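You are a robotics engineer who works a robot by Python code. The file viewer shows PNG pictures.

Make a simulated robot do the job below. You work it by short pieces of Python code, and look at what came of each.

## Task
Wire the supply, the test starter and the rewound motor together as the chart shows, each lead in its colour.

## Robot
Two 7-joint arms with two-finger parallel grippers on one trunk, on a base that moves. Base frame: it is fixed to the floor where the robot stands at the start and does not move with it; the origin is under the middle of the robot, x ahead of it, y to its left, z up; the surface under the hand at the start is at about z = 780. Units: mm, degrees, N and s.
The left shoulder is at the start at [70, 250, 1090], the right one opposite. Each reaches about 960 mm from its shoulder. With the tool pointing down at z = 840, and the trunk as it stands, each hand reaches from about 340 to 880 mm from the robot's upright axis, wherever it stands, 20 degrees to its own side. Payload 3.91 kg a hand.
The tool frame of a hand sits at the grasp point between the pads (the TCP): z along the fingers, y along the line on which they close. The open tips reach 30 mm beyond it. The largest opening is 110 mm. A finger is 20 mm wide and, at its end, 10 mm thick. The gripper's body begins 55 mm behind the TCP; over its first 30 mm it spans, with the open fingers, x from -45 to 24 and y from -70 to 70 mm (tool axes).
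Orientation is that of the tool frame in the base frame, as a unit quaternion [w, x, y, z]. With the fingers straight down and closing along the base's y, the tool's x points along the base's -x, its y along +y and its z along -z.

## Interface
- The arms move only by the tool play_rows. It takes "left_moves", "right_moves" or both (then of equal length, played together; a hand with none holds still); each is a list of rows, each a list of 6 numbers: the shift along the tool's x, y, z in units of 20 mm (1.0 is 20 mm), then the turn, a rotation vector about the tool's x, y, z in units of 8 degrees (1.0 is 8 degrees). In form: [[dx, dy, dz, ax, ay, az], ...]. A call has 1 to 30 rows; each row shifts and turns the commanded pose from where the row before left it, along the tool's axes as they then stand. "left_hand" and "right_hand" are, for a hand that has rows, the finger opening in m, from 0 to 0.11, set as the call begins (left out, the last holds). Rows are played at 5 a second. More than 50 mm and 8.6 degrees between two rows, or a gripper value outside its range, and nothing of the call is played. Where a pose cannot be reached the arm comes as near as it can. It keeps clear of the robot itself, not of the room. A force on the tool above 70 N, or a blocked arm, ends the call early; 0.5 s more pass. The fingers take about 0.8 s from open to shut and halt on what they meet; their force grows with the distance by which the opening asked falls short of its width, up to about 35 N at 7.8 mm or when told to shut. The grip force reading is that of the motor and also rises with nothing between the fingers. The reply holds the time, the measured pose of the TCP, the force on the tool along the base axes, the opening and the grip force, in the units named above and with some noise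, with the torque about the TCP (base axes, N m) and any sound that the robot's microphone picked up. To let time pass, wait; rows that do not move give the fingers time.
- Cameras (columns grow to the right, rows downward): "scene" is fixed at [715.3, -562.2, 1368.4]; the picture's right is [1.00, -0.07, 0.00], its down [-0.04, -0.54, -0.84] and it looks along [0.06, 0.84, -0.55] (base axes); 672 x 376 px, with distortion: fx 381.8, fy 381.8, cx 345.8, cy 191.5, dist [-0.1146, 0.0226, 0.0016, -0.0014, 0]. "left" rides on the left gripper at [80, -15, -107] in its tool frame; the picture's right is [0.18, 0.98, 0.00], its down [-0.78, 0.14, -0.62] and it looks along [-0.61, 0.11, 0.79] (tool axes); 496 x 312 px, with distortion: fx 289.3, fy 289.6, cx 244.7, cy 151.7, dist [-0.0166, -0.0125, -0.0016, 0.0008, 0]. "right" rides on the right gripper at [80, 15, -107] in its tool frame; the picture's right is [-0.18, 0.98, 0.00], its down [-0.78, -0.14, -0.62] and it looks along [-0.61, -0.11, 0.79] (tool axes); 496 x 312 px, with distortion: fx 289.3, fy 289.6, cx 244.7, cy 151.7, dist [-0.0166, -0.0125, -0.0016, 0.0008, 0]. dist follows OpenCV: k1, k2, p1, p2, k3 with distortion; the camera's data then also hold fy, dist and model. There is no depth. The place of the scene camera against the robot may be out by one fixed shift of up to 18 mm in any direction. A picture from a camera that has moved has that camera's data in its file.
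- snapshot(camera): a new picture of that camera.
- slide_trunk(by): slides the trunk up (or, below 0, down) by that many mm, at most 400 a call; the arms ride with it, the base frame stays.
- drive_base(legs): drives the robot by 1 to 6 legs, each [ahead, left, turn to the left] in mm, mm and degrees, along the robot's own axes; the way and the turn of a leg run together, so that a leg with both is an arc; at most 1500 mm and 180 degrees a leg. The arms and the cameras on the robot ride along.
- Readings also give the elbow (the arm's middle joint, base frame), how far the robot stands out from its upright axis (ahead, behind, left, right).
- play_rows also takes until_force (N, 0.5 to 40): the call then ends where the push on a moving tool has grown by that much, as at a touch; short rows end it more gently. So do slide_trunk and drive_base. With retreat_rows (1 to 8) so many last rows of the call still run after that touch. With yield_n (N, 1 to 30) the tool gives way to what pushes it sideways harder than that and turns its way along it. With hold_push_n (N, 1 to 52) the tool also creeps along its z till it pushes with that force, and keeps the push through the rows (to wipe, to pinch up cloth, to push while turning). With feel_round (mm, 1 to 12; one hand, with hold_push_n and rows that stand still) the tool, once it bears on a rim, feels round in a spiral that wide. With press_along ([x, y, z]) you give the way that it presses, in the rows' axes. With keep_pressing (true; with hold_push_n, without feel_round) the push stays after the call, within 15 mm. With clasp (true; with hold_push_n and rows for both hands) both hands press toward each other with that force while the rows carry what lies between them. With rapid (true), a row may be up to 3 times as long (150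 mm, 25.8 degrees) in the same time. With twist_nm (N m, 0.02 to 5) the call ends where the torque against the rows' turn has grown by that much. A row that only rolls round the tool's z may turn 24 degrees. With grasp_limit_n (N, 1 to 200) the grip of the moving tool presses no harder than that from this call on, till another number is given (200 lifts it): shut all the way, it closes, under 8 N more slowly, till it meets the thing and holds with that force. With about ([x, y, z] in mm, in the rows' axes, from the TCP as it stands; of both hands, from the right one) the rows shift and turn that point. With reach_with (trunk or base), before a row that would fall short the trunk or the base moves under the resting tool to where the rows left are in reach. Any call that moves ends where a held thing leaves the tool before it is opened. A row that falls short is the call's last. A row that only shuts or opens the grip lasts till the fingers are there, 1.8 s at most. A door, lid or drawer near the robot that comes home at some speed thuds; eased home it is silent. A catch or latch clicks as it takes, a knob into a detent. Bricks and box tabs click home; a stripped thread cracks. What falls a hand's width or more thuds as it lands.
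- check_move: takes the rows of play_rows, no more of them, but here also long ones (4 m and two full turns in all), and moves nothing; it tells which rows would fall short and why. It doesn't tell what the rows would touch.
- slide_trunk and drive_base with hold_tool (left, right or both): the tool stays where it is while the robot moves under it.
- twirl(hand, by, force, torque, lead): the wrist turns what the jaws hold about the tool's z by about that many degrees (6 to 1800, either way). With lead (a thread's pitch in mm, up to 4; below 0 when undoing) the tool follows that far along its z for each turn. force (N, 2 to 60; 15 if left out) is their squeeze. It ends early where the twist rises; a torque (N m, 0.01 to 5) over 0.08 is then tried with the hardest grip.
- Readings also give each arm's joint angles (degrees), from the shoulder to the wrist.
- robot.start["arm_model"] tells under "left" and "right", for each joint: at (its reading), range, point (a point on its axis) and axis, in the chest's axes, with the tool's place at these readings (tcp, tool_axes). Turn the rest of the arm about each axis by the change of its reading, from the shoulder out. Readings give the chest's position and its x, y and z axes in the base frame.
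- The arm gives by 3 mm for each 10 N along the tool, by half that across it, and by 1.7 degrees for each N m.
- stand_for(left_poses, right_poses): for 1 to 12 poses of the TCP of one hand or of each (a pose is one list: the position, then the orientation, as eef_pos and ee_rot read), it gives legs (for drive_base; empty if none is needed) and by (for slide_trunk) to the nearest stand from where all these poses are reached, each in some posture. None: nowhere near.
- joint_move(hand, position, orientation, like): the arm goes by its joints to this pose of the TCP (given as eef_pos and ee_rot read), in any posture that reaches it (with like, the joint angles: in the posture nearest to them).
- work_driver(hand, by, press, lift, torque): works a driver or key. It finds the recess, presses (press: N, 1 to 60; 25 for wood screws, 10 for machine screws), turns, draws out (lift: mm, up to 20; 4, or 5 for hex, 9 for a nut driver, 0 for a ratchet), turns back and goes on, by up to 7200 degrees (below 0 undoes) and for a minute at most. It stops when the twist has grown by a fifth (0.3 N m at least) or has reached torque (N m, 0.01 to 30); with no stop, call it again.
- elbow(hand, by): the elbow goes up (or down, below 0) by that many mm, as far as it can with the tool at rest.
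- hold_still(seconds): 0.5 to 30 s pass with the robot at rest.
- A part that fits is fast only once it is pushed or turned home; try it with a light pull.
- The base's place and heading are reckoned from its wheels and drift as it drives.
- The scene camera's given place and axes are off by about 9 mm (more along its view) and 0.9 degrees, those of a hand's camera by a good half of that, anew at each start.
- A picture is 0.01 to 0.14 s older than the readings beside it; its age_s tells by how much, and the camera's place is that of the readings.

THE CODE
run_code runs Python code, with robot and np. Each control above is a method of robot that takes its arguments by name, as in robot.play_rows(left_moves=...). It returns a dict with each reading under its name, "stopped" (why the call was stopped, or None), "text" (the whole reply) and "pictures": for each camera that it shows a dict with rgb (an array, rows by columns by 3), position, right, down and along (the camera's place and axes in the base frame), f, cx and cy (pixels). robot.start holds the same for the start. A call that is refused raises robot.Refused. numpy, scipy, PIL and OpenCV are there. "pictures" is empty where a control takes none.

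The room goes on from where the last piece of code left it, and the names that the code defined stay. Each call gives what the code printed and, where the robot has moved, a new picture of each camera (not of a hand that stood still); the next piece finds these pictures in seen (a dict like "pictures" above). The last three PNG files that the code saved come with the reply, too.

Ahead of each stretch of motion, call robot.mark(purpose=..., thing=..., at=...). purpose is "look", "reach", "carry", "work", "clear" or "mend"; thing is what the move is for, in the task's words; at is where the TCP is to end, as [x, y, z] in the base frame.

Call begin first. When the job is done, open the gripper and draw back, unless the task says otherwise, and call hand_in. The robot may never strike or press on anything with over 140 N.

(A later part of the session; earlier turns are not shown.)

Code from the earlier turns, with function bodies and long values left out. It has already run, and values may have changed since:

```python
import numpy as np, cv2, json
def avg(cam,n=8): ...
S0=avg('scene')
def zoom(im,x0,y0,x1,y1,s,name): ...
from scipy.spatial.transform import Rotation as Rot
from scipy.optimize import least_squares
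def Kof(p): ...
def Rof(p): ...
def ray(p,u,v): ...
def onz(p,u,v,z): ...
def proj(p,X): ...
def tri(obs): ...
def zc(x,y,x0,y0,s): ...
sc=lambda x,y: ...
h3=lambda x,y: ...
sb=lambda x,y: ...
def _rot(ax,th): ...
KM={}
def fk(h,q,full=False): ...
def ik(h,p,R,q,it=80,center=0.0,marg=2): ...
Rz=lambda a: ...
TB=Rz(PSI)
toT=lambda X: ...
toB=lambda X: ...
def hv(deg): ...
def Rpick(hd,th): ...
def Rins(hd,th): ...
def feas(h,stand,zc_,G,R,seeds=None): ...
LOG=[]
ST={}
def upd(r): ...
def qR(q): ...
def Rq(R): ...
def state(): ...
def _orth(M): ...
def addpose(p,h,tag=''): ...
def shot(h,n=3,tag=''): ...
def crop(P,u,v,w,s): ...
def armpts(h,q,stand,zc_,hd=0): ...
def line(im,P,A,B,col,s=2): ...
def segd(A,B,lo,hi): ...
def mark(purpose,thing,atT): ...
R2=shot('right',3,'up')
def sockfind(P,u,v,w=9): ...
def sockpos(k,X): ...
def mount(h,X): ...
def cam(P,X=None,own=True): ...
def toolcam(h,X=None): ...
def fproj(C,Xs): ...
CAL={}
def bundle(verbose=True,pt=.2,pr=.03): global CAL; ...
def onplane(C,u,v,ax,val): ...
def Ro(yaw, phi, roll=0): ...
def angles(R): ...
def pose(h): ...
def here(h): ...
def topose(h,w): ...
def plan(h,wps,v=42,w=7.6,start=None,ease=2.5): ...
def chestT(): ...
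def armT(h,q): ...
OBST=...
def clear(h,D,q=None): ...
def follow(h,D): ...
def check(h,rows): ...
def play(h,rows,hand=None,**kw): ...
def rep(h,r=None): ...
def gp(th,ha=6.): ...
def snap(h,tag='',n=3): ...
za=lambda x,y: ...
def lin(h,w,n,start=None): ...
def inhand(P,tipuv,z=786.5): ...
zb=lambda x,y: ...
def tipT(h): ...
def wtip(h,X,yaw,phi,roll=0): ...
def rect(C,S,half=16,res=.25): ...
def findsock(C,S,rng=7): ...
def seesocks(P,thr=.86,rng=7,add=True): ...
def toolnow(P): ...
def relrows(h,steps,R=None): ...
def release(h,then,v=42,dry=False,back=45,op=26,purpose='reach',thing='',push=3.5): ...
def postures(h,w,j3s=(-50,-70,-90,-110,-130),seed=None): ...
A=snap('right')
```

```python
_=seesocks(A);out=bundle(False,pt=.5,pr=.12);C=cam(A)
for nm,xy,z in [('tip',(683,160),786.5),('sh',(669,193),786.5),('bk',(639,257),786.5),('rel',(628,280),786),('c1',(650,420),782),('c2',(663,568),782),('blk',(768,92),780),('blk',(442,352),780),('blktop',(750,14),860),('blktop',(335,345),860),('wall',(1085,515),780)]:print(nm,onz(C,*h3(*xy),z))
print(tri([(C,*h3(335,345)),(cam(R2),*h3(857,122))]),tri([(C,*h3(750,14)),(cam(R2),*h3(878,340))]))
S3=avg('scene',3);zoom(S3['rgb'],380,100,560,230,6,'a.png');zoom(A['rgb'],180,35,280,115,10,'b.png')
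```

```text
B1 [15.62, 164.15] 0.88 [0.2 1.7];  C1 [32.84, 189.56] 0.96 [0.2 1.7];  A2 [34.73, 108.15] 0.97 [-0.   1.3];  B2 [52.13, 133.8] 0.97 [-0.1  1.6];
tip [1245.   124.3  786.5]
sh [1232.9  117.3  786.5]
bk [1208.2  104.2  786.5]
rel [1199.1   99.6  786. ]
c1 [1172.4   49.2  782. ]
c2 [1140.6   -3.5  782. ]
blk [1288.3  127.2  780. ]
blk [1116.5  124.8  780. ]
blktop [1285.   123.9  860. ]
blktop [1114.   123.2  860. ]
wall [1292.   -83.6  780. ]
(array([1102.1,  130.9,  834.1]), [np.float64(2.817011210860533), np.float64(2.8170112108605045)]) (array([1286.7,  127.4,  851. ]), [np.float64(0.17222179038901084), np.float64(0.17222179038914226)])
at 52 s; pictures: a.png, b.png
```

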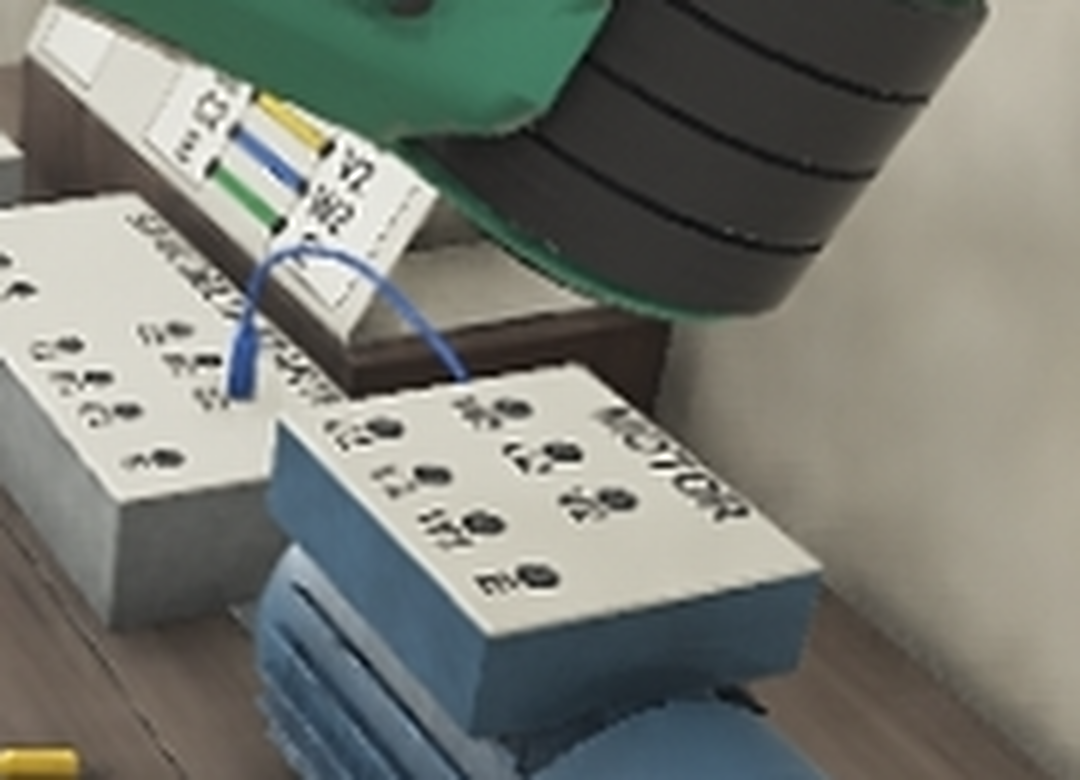

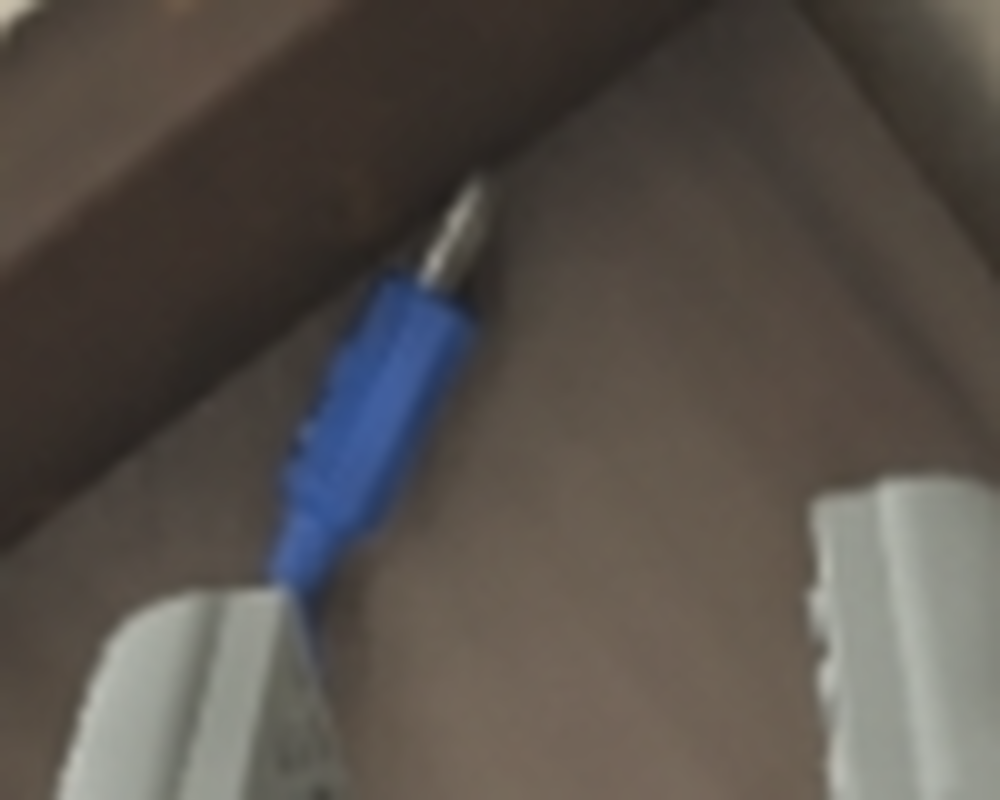

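```python
OBST['block']=([1105,125,780],[1290,585,853])
for w in ([1192,92,786.3,-110,-38,0],[1195,45,786.3,-92,-38,0],[1195,75,786.3,-92,-38,0]):
    w=np.array(w);print(w,clear('right',[w]));postures('right',w,(-70,-85,-100))
rows,D=plan('right',[[1195,85,880,-110,-38],[1192,91,822,-110,-38]],v=35);print(len(rows),clear('right',D),follow('right',D),check('right',rows))
# where the arch hangs: nearest pairs of rays in the two views
def curve3(C1,p1,C2,p2):
    from scipy.interpolate import interp1d
    q=interp1d(np.arange(len(p2)),np.array(p2,float),axis=0)(np.linspace(0,len(p2)-1,60))
    for a in p1:
        b=min((tri([(C1,*a),(C2,*x)]) for x in q),key=lambda t:t[1][0]);print(b[0],round(b[1][0],1))
def scam():
    C=dict(S0);C['position']=toT(S0['position']);C['right'],C['down'],C['along']=(TB.T@Rof(S0)).T;return C
sp={'sL1':(155,83),'sL2':(170,99),'sL3':(186,117),'L1':(230,195),'L2':(248,217),'L3':(268,240),'A1':(308,287),'B1':(332,314),'C1':(358,343),'E':(391,381),'A2':(399,274),'B2':(424,300),'C2':(451,329),'U1':(571,357),'V1':(611,396),'W1':(653,436),'mE':(698,481),'W2':(677,341),'U2':(719,377),'V2':(764,416)}
def fitscene():
    C0=scam();X=np.array([sockpos(k,CAL) for k in sp]+[[1289,-437,780],[1232.5,25,786.5]][:1]);U=np.array([sb(*v) for v in sp.values()]+[sc(1207,620)])
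    def mk(x):
        C=dict(C0);C['position']=C0['position']+x[:3];C['right'],C['down'],C['along']=(Rot.from_rotvec(np.radians(x[3:])).as_matrix()@Rof(C0)).T;return C
    s=least_squares(lambda x:np.r_[(fproj(mk(x),X)-U).ravel()/.3,x[:3]/10,x[3:]/.8],np.zeros(6));print(s.x,np.sqrt(np.mean(s.fun[:-6]**2))*.3);return mk(s.x)
SC=fitscene()
curve3(cam(A),[h3(62,500),h3(150,555),h3(262,618)],SC,[zc(x,y,380,100,6) for x,y in[(250,310),(268,265),(310,247),(360,262),(415,310),(465,380)]])
```

```text
[1192.    92.   786.3 -110.   -38.     0. ] {'motor': 24, 'motorbody': 19, 'starter': 27, 'block': 41, 'chart1': 24, 'chart2': 20}
   [ 49.  12. -70.  51.  82. -43. 130.] 0.1 [ 860. -225. 1084.] 29
   [ 55.  14. -85.  51.  95. -36. 131.] 0.1 [ 882. -233. 1115.] 35
   [  61.   13. -100.   51.  111.  -30.  128.] 0.1 [ 903. -232. 1148.] 42
[1195.    45.   786.3  -92.   -38.     0. ] {'motorbody': 44, 'wall': 41}
   [ 53.  11. -70.  39.  98. -56.  99.] 0.1 [ 878. -218. 1105.] 48
   [ 57.  12. -85.  39. 113. -51.  97.] 0.1 [ 892. -225. 1128.] 55
   [  62.   12. -100.   39.  130.  -47.   93.] 0.1 [ 907. -224. 1152.] 63
[1195.    75.   786.3  -92.   -38.     0. ] {'motorbody': 44, 'wall': 41}
   [ 53.   8. -70.  37.  97. -55. 100.] 0.1 [ 881. -196. 1104.] 48
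   [ 57.   9. -85.  37. 112. -50.  98.] 0.1 [ 895. -202. 1126.] 55
   [  62.    9. -100.   37.  129.  -46.   95.] 0.1 [ 909. -202. 1149.] 62
7 {'motor': 42, 'motorbody': 18, 'starter': 30, 'wall': 30, 'chart2': 21, 'chart3': 29} ([54.0, 16.0, -78.0, 58.0, 86.0, -41.0, 137.0], np.float64(0.0), 'forearm-motor', 61) every row is in reach
[ -8.5 -23.7  -6.7   0.4   0.1  -0.8] 0.15381762541545935
[1048.1  113.7  917.6] 0.6
[1070.9   82.2  931.1] 0.1
[1082.1   52.6  923.7] 0.7
at 52 s; pictures: scene
```

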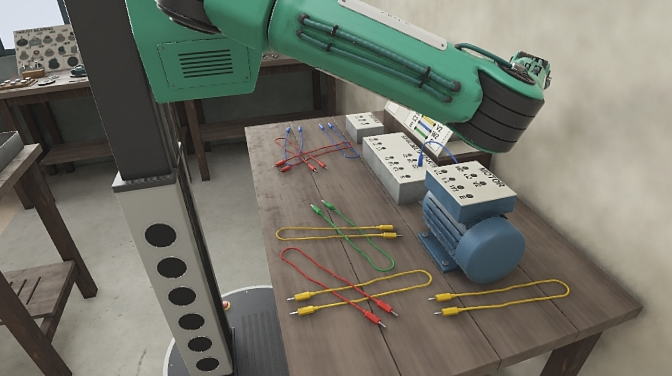

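```python
rows,D=plan('right',[[1188,70,900,-92,-38],[1184,76,850,-92,-38]],v=35);print(len(rows),clear('right',D),follow('right',D))
mark('reach','blue lead, cable behind the second plug',topose('right',D[-1])[0])
r=play('right',rows);rep('right',r)
A=snap('right');zoom(A['rgb'],100,0,400,200,4,'a.png')
P=armT('right',ST['right_joint angles']);print(segd(P[3],P[5],*map(np.array,OBST['motor'])))
```

```text
8 {'motorbody': 34, 'wall': 30} ([56.0, 16.0, -75.0, 55.0, 97.0, -55.0, 113.0], np.float64(0.0), 'forearm-motor', 95)
   ["right joints allow a turn about the tool's z of: [60.0, -280.0]"]
right at [1183.5   77.3  851.1  -92.4  -37.6   -0.3] F [-0.2 -0.4  0.1] open 26.5 grip 0.1 q [56, 17, -74, 56, 95, -55, 115] elb [ 880. -253. 1129.] t 54.0
95.07734628262857
at 54 s; pictures: scene, right, a.png
```

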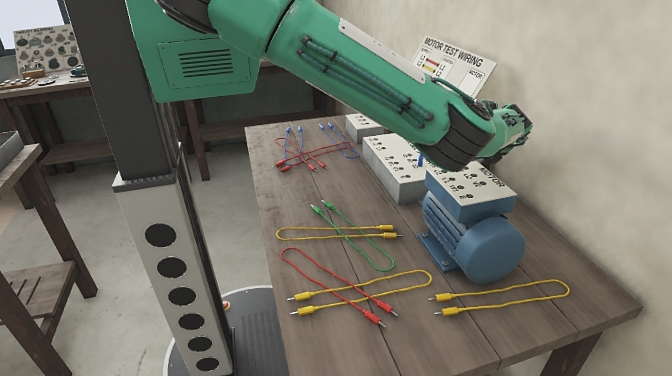

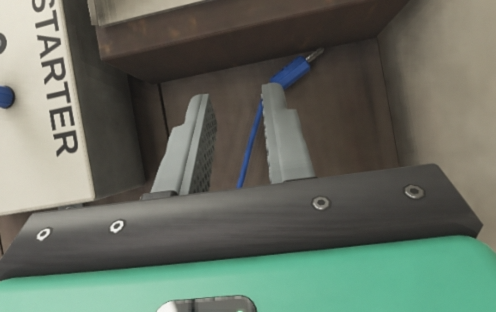

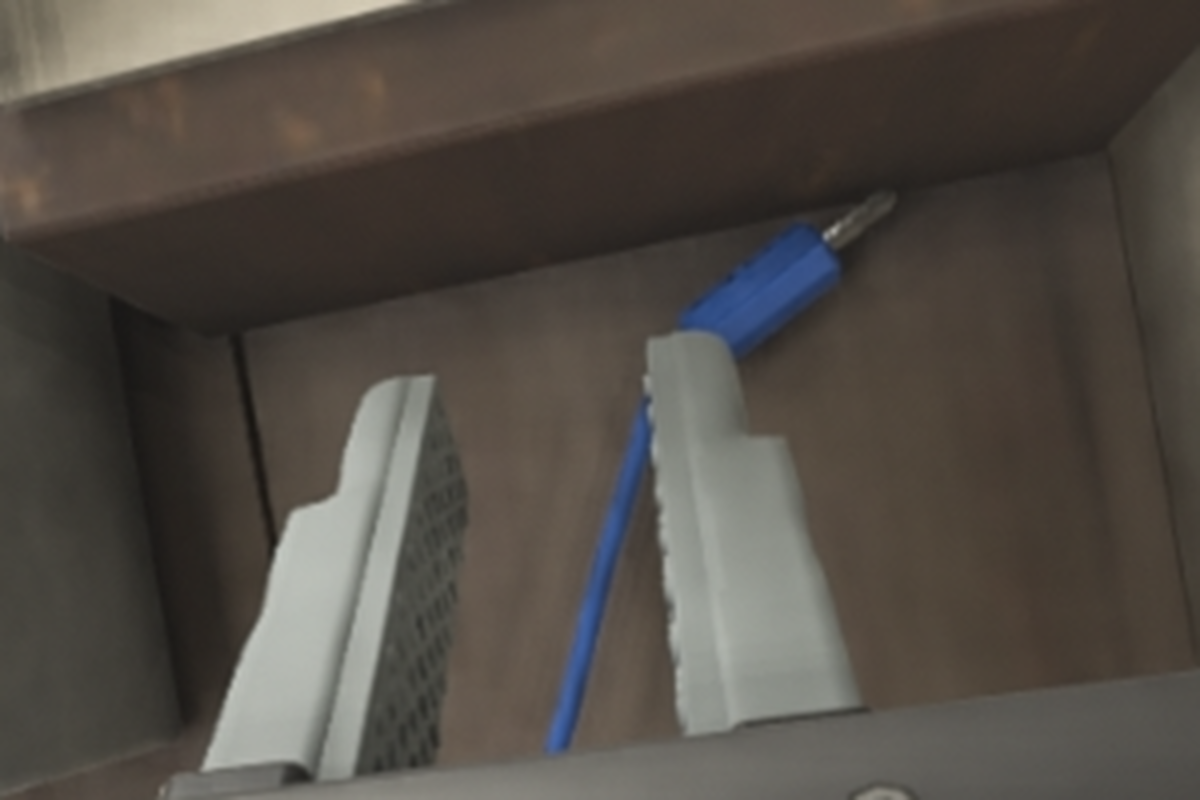

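```python
z4=lambda x,y: zc(x,y,100,0,4)
C=cam(A);Cp=cam(LOG[A['id']-1])
for xy in [(893,195),(828,245),(645,410),(620,490),(595,590),(557,750)]:print(onz(C,*z4(*xy),786.5))
curve3(C,[z4(595,590),z4(575,680),z4(557,750)],Cp,[h3(644,385),h3(650,420),h3(658,480),h3(663,568)])
print([round(CAL[f'p{A["id"]-1}{a}{j}'],2) for a in'tr' for j in range(3)])
```

```text
[1247.   124.2  786.5]
[1233.8  117.6  786.5]
[1194.8   94.   786.5]
[1187.4   80.   786.5]
[1179.3   62.1  786.5]
[1166.5   33.   786.5]
[1179.    62.1  782.6] 0.0
[1173.6   46.3  794.8] 0.2
[1168.2   34.4  798.1] 0.1
[np.float64(0.1), np.float64(-0.56), np.float64(0.03), np.float64(-0.09), np.float64(0.02), np.float64(0.1)]
at 54 s; pictures: none, as the robot has not moved
```

```python
def descend(h,w,fast=9,uf=4,hand=None):
    w=np.r_[w,np.zeros(6-len(w))]
    if here(h)[2]-w[2]>fast+4:
        rows,D=plan(h,[w+[0,0,fast,0,0,0]],v=30,ease=2)
        r=play(h,rows,hand=hand)
        if r['stopped']:return r
    rows,D=lin(h,w,4)
    return play(h,rows,until_force=uf)
w=np.array([1186,77,786.5,-92,-38,0])
mark('reach','blue lead, cable behind the second plug',topose('right',w)[0])
r=upd(robot.elbow(hand='right',by=60));rep('right',r)
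r=descend('right',w);rep('right',r)
P=armT('right',ST['right_joint angles']);print(segd(P[3],P[5],*map(np.array,OBST['motor'])))
A=snap('right');zoom(A['rgb'],100,0,400,200,4,'a.png')
```

```text
right at [1182.5   78.1  852.   -92.5  -37.7   -0.4] F [-0.6  0.4 -0.1] open 26.5 grip 0.2 q [66, 17, -98, 56, 118, -44, 111] elb [ 909. -259. 1184.] t 55.0
   ["right joints allow a turn about the tool's z of: [80.0, -270.0]"]
right at [1185.1   77.4  786.8  -91.7  -37.9   -0.1] F [-0.5  0.8  0. ] open 26.5 grip 0.2 q [59, 11, -93, 41, 119, -46, 99] elb [ 897. -215. 1138.] t 57.3
55.13213557296033
at 57 s; pictures: scene, right, a.png
```

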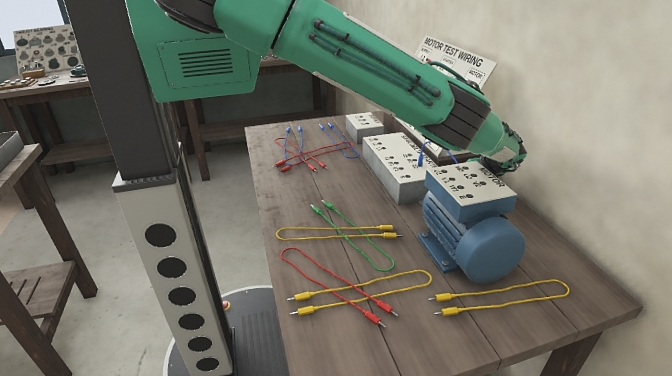

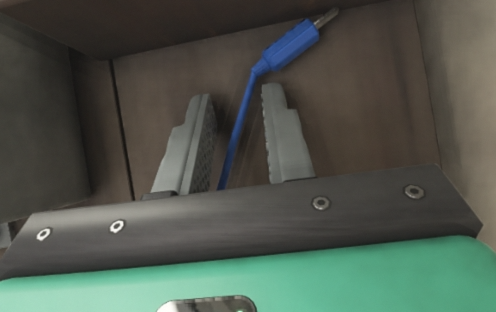

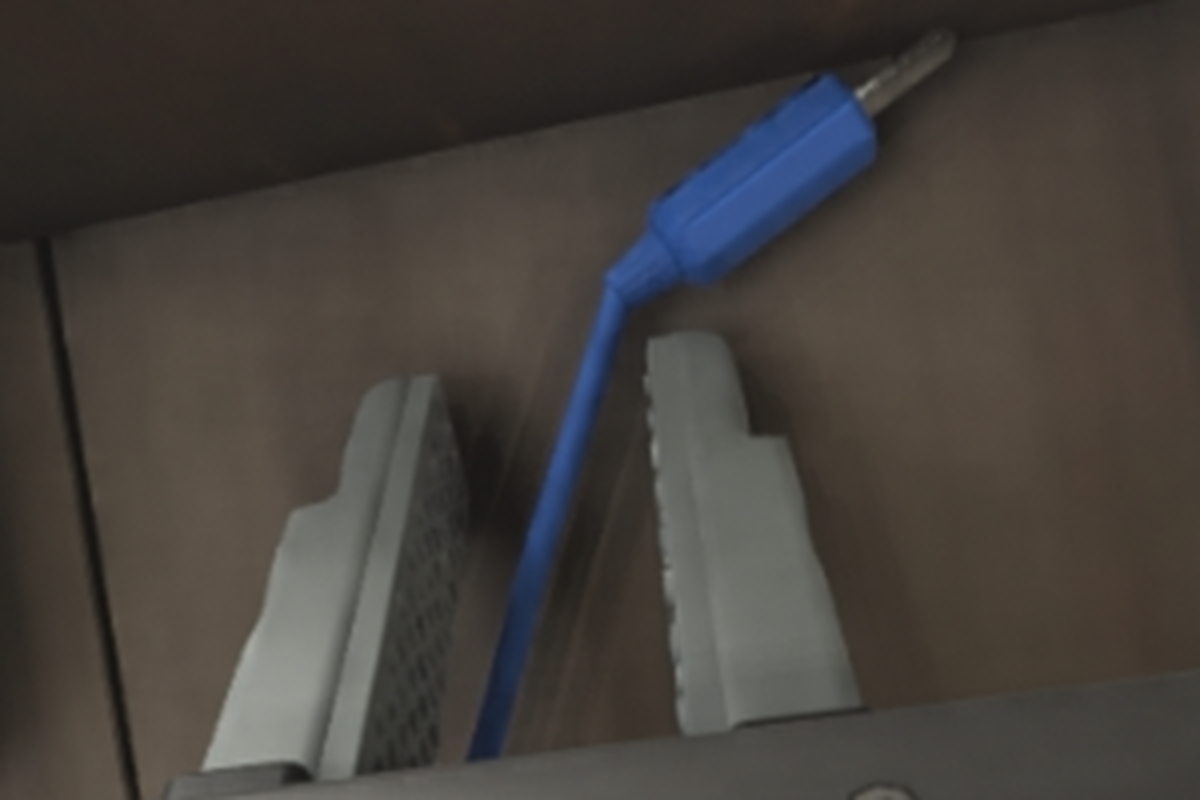

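```python
w=np.array([1193,27,787.2,-92,-38,0])
mark('work','blue lead, draw the plug clear of the block',topose('right',w)[0])
r=play('right',[[0]*6]*3,hand=0);rep('right',r)
rows,D=plan('right',[w],v=12)
r=play('right',rows);rep('right',r)
A=snap('right');zoom(A['rgb'],100,0,400,200,4,'a.png')
```

```text
["right joints allow a turn about the tool's z of: [80.0, -270.0]"]
right at [1185.1   77.6  787.   -91.7  -37.9   -0.1] F [0.7 0.4 0.6] open 2.8 grip 34.4 q [59, 11, -93, 41, 119, -46, 99] elb [ 897. -215. 1138.] t 58.3
   ["right joints allow a turn about the tool's z of: [80.0, -270.0]"]
right at [1193.4   28.2  788.8  -92.3  -37.7    0.3] F [ 0.5 -0.   0.8] open 2.8 grip 35.1 q [60, 15, -93, 42, 121, -48, 96] elb [ 893. -246. 1143.] t 60.0
at 60 s; pictures: scene, right, a.png
```

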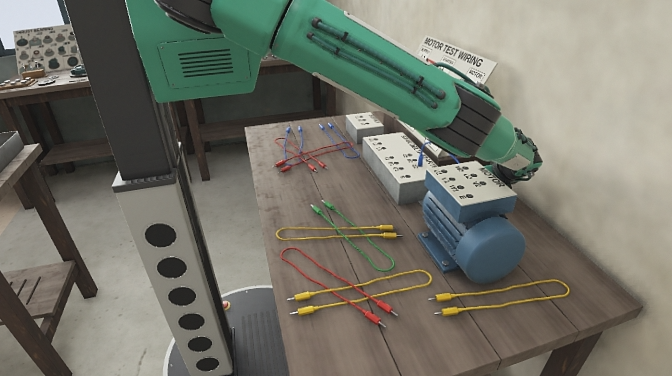

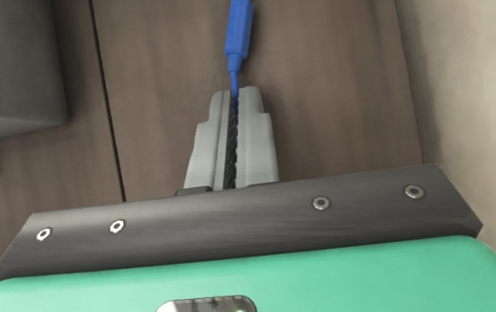

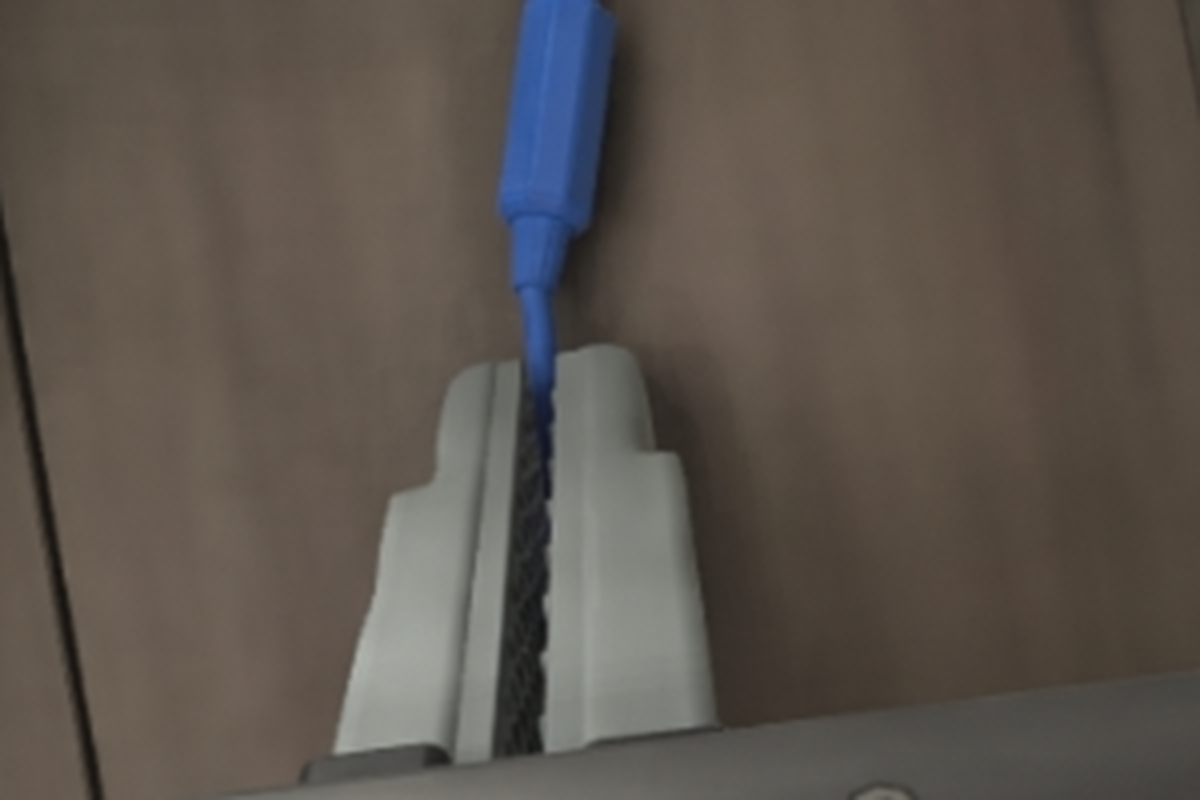

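```python
C=cam(A);bk=onz(C,*z4(544,215),786.5);fr=onz(C,*z4(570,5),786.5);d=fr-bk;hd=np.degrees(np.arctan2(d[1],d[0]));print(bk,fr,hd)
G=bk+9*hv(hd)
mark('reach','blue lead, second plug',topose('right',np.r_[G,-97,-38,0])[0])
rows,D=plan('right',[[G[0]-2,G[1]-25,803,-95,-38],[G[0],G[1]-4,808,-97,-38]],v=14)
r=play('right',[[0]*6]*2+rows,hand=27);rep('right',r)
A=snap('right');zoom(A['rgb'],100,0,400,200,4,'a.png')
```

```text
[1197.2   64.5  786.5] [1205.7   92.   786.5] 72.70689782716674
   ["right joints allow a turn about the tool's z of: [70.0, -280.0]"]
right at [1200.8   67.   809.9  -96.8  -38.    -0.5] F [ 0.1 -0.6  0.2] open 26.7 grip 0.2 q [62, 14, -96, 45, 120, -43, 106] elb [ 903. -233. 1153.] t 62.3
at 62 s; pictures: scene, right, a.png
```

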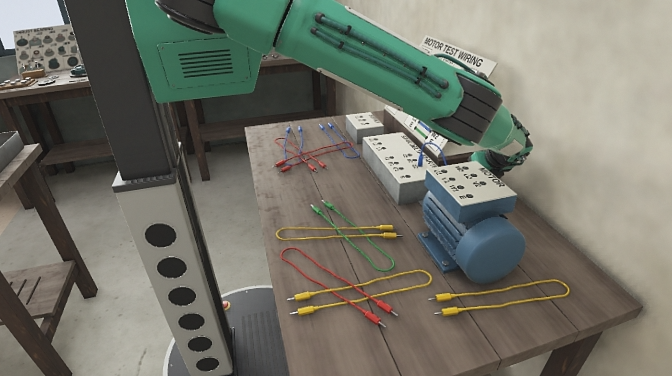

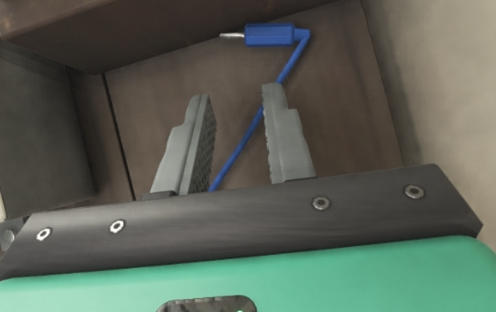

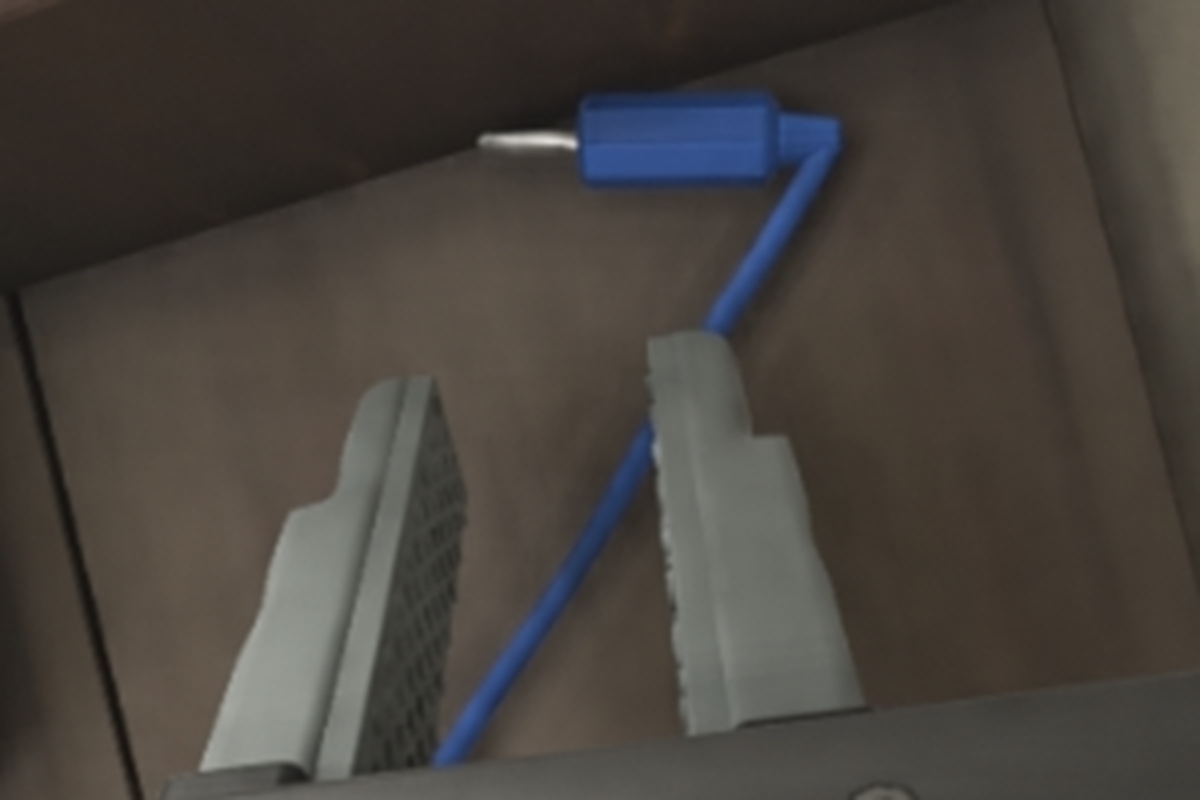

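```python
C=cam(A)
for xy in [(825,145),(770,240),(718,325),(645,440),(590,540),(520,660),(450,760)]:print(onz(C,*z4(*xy),785))
X=onz(C,*z4(668,402),785);print(X)
wp=np.array([X[0],X[1],786.5,-94,-38,0]);postures('right',wp,(-95,))
wps=[wp+[-6,-22,45,0,0,0],[1140,30,960,-80,-36,0],[1010,90,1070,-55,-32,0],[830,170,990,-25,-34,0],[742,195,870,-15,-38,0]]
rows,D=plan('right',wps,v=38,start=wp);print(len(rows),clear('right',D),follow('right',D))
print([round(float(np.linalg.norm(w[:3]-[1043,117,890]))) for w in D])
```

```text
[1250.5  108.5  785. ]
[1238.9   96.9  785. ]
[1227.9   86.5  785. ]
[1212.6   72.3  785. ]
[1200.3   59.5  785. ]
[1184.7   44.   785. ]
[1169.6   31.3  785. ]
[1217.5   77.1  785. ]
   [ 61.   4. -95.  26. 127. -50.  92.] 0.1 [ 907. -164. 1143.] 68
22 {'motor': 42, 'motorbody': 42, 'wall': 20, 'chart2': 43} ([67.0, 6.0, -113.0, 99.0, 102.0, -58.0, 99.0], np.float64(0.0), 'forearm-motor', 66)
[207, 202, 192, 178, 164, 154, 148, 148, 153, 162, 174, 184, 188, 192, 199, 211, 226, 244, 261, 278, 295, 307, 312]
at 62 s; pictures: none, as the robot has not moved
```

```python
wp=np.array([1210,70,786.5,-95,-38,0])
wps=[wp+[-8,-24,45,0,0,0],[1145,35,980,-80,-34,0],[1010,105,1130,-55,-24,0],[830,175,1020,-25,-28,0],[750,195,890,-15,-38,0]]
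rows,D=plan('right',wps,v=38,start=wp);print(len(rows),clear('right',D),follow('right',D))
mark('mend','blue lead, cable behind the second plug',topose('right',wp)[0])
r=descend('right',wp);rep('right',r)
r=play('right',[[0]*6]*3,hand=0);rep('right',r)
A=snap('right');zoom(A['rgb'],100,0,400,200,4,'a.png')
```

```text
24 {'motorbody': 37, 'wall': 28} ([69.0, 6.0, -113.0, 100.0, 104.0, -58.0, 100.0], np.float64(0.0), 'forearm-motor', 63)
   ["right joints allow a turn about the tool's z of: [80.0, -270.0]"]
right at [1211.6   68.5  786.8  -94.8  -38.2    0.2] F [-0.3 -0.1  0.7] open 26.7 grip 0.0 q [60, 9, -92, 35, 122, -47, 97] elb [ 900. -200. 1141.] t 64.4
   ["right joints allow a turn about the tool's z of: [80.0, -270.0]"]
right at [1211.7   68.8  786.6  -94.8  -38.1    0.2] F [-0.6  0.4 -0.1] open 2.5 grip 34.9 q [60, 8, -92, 34, 122, -47, 97] elb [ 902. -196. 1140.] t 65.4
at 65 s; pictures: scene, right, a.png
```

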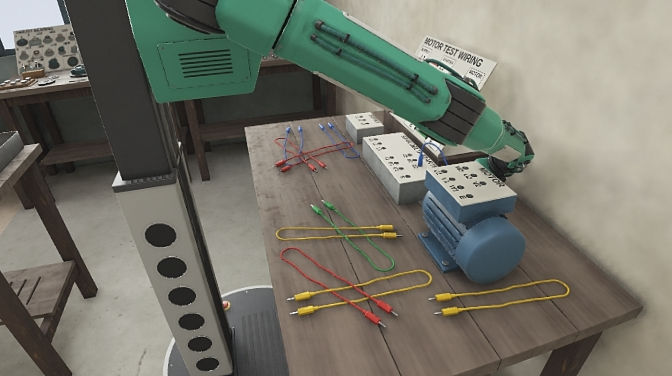

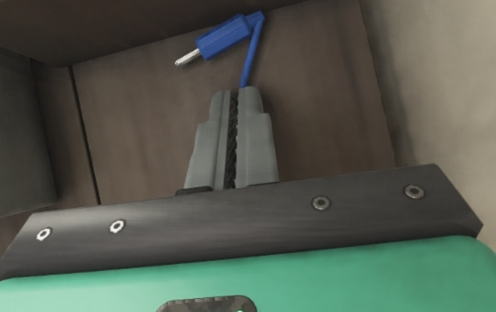

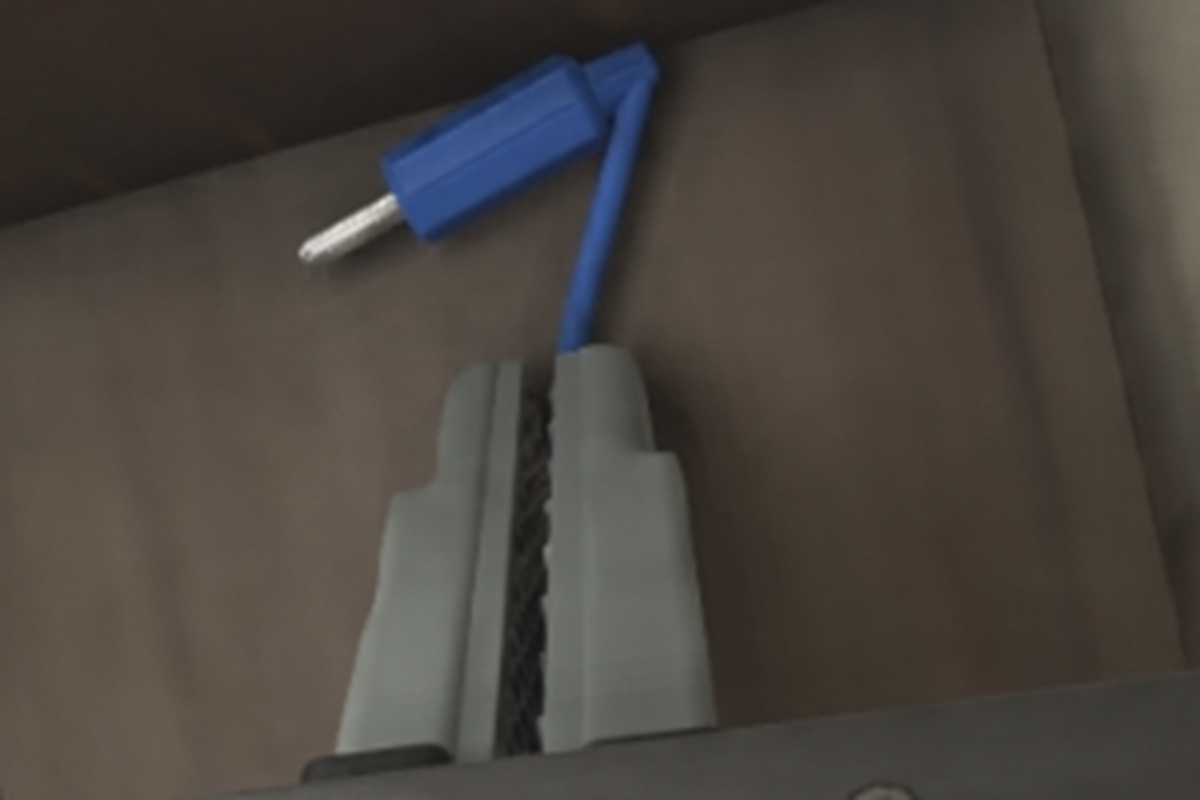

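```python
rows,D=plan('right',wps,v=34)
mark('mend','blue lead, loose end to the open bench',topose('right',D[-1])[0])
r=play('right',rows);rep('right',r)
A=snap('right');zoom(A['rgb'],0,0,496,240,3,'a.png')
S3=avg('scene',2);zoom(S3['rgb'],240,60,540,290,4,'b.png')
```

```text
["right joints allow a turn about the tool's z of: [110.0, -270.0]"]
right at [749.4 194.2 892.1 -15.  -38.2  -0.4] F [-1.  -0.2 -0.3] open 2.5 grip 34.7 q [70, 6, -113, 101, 104, -58, 100] elb [ 933. -182. 1195.] t 71.1
at 71 s; pictures: scene, right, a.png, b.png
```

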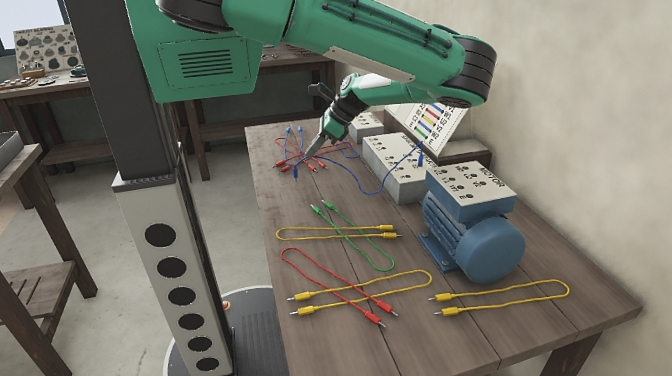

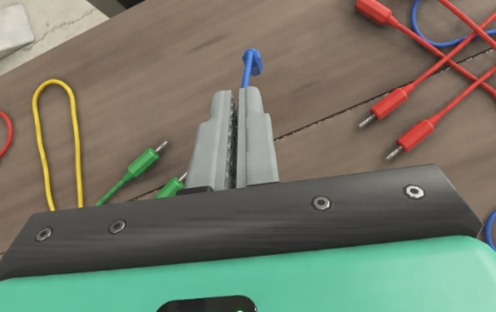

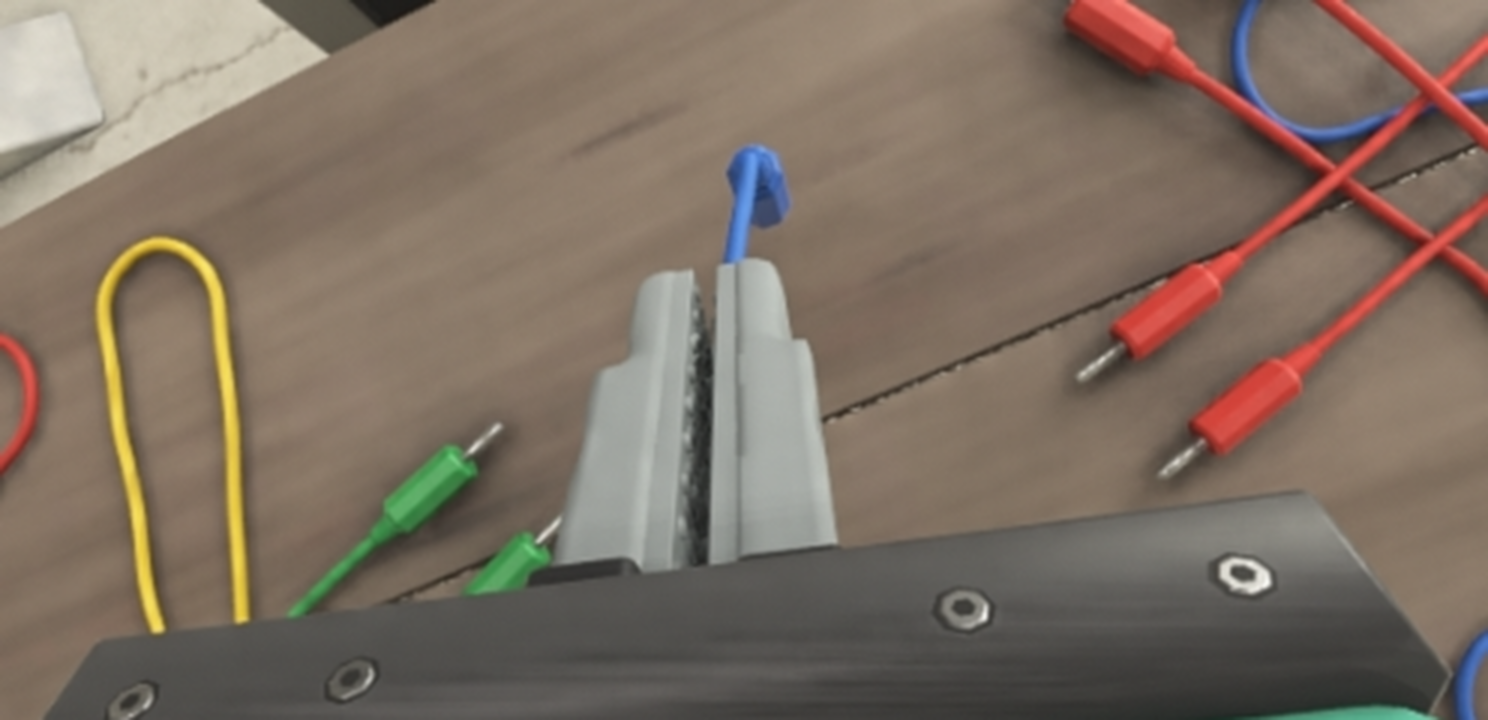

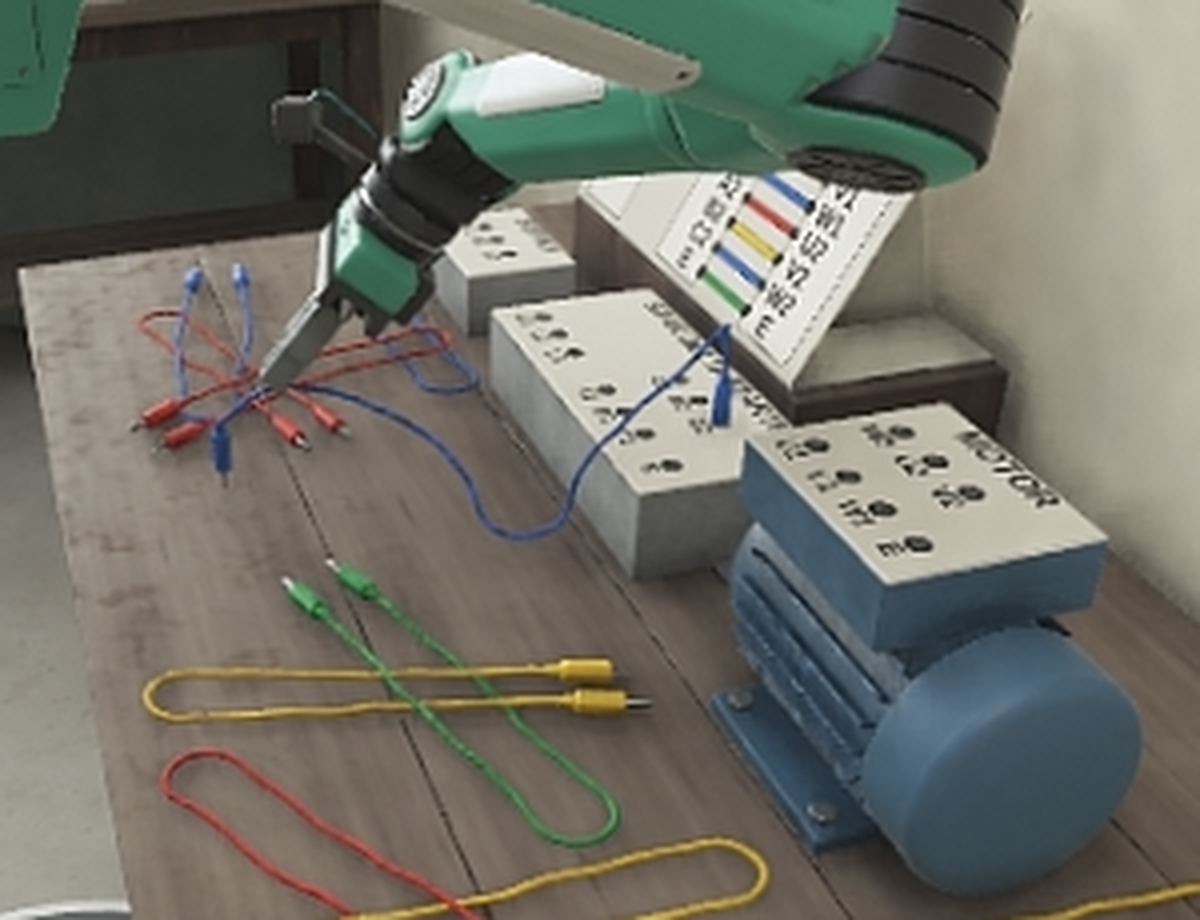

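```python
C=cam(A);H,e=tri([(C,*h3(753,155)),(SC,*zc(217,428,240,60,4))]);w=here('right');print(H,e,H-w[:3])
dz=H[2]-56-780;print(dz)
bk=-hv(172)
wps=[w+np.r_[-10,0,-dz+4,0,0,0],w+np.r_[np.array([-10,0,-dz-6])+bk*20,0,0,0],w+np.r_[np.array([-10,0,-dz-28])+bk*44,2,0,0],np.r_[w[:2]+[-10,0]+bk[:2]*60,806,-10,-38,0]]
rows,D=plan('right',wps,v=11);print(len(rows),D[-1],clear('right',D))
mark('mend','blue lead, loose end to the open bench',topose('right',D[-1])[0])
r=play('right',rows);rep('right',r)
A=snap('right');zoom(A['rgb'],0,0,496,240,3,'a.png')
S3=avg('scene',2);zoom(S3['rgb'],240,60,540,290,4,'b.png')
```

```text
[704.5 215.5 848.4] [np.float64(1.2108683693702866), np.float64(1.2108683693701663)] [-44.9  21.2 -43.6]
12.449808016064594
13 [798.8 185.9 806.  -10.  -38.   -0. ] {}
   ["right joints allow a turn about the tool's z of: [110.0, -250.0]"]
right at [799.4 186.7 807.6 -10.3 -37.8  -0. ] F [ 0.  -0.8  0.5] open 2.5 grip 34.8 q [63, 3, -115, 83, 106, -62, 82] elb [ 912. -166. 1155.] t 74.0
at 74 s; pictures: scene, right, a.png, b.png
```

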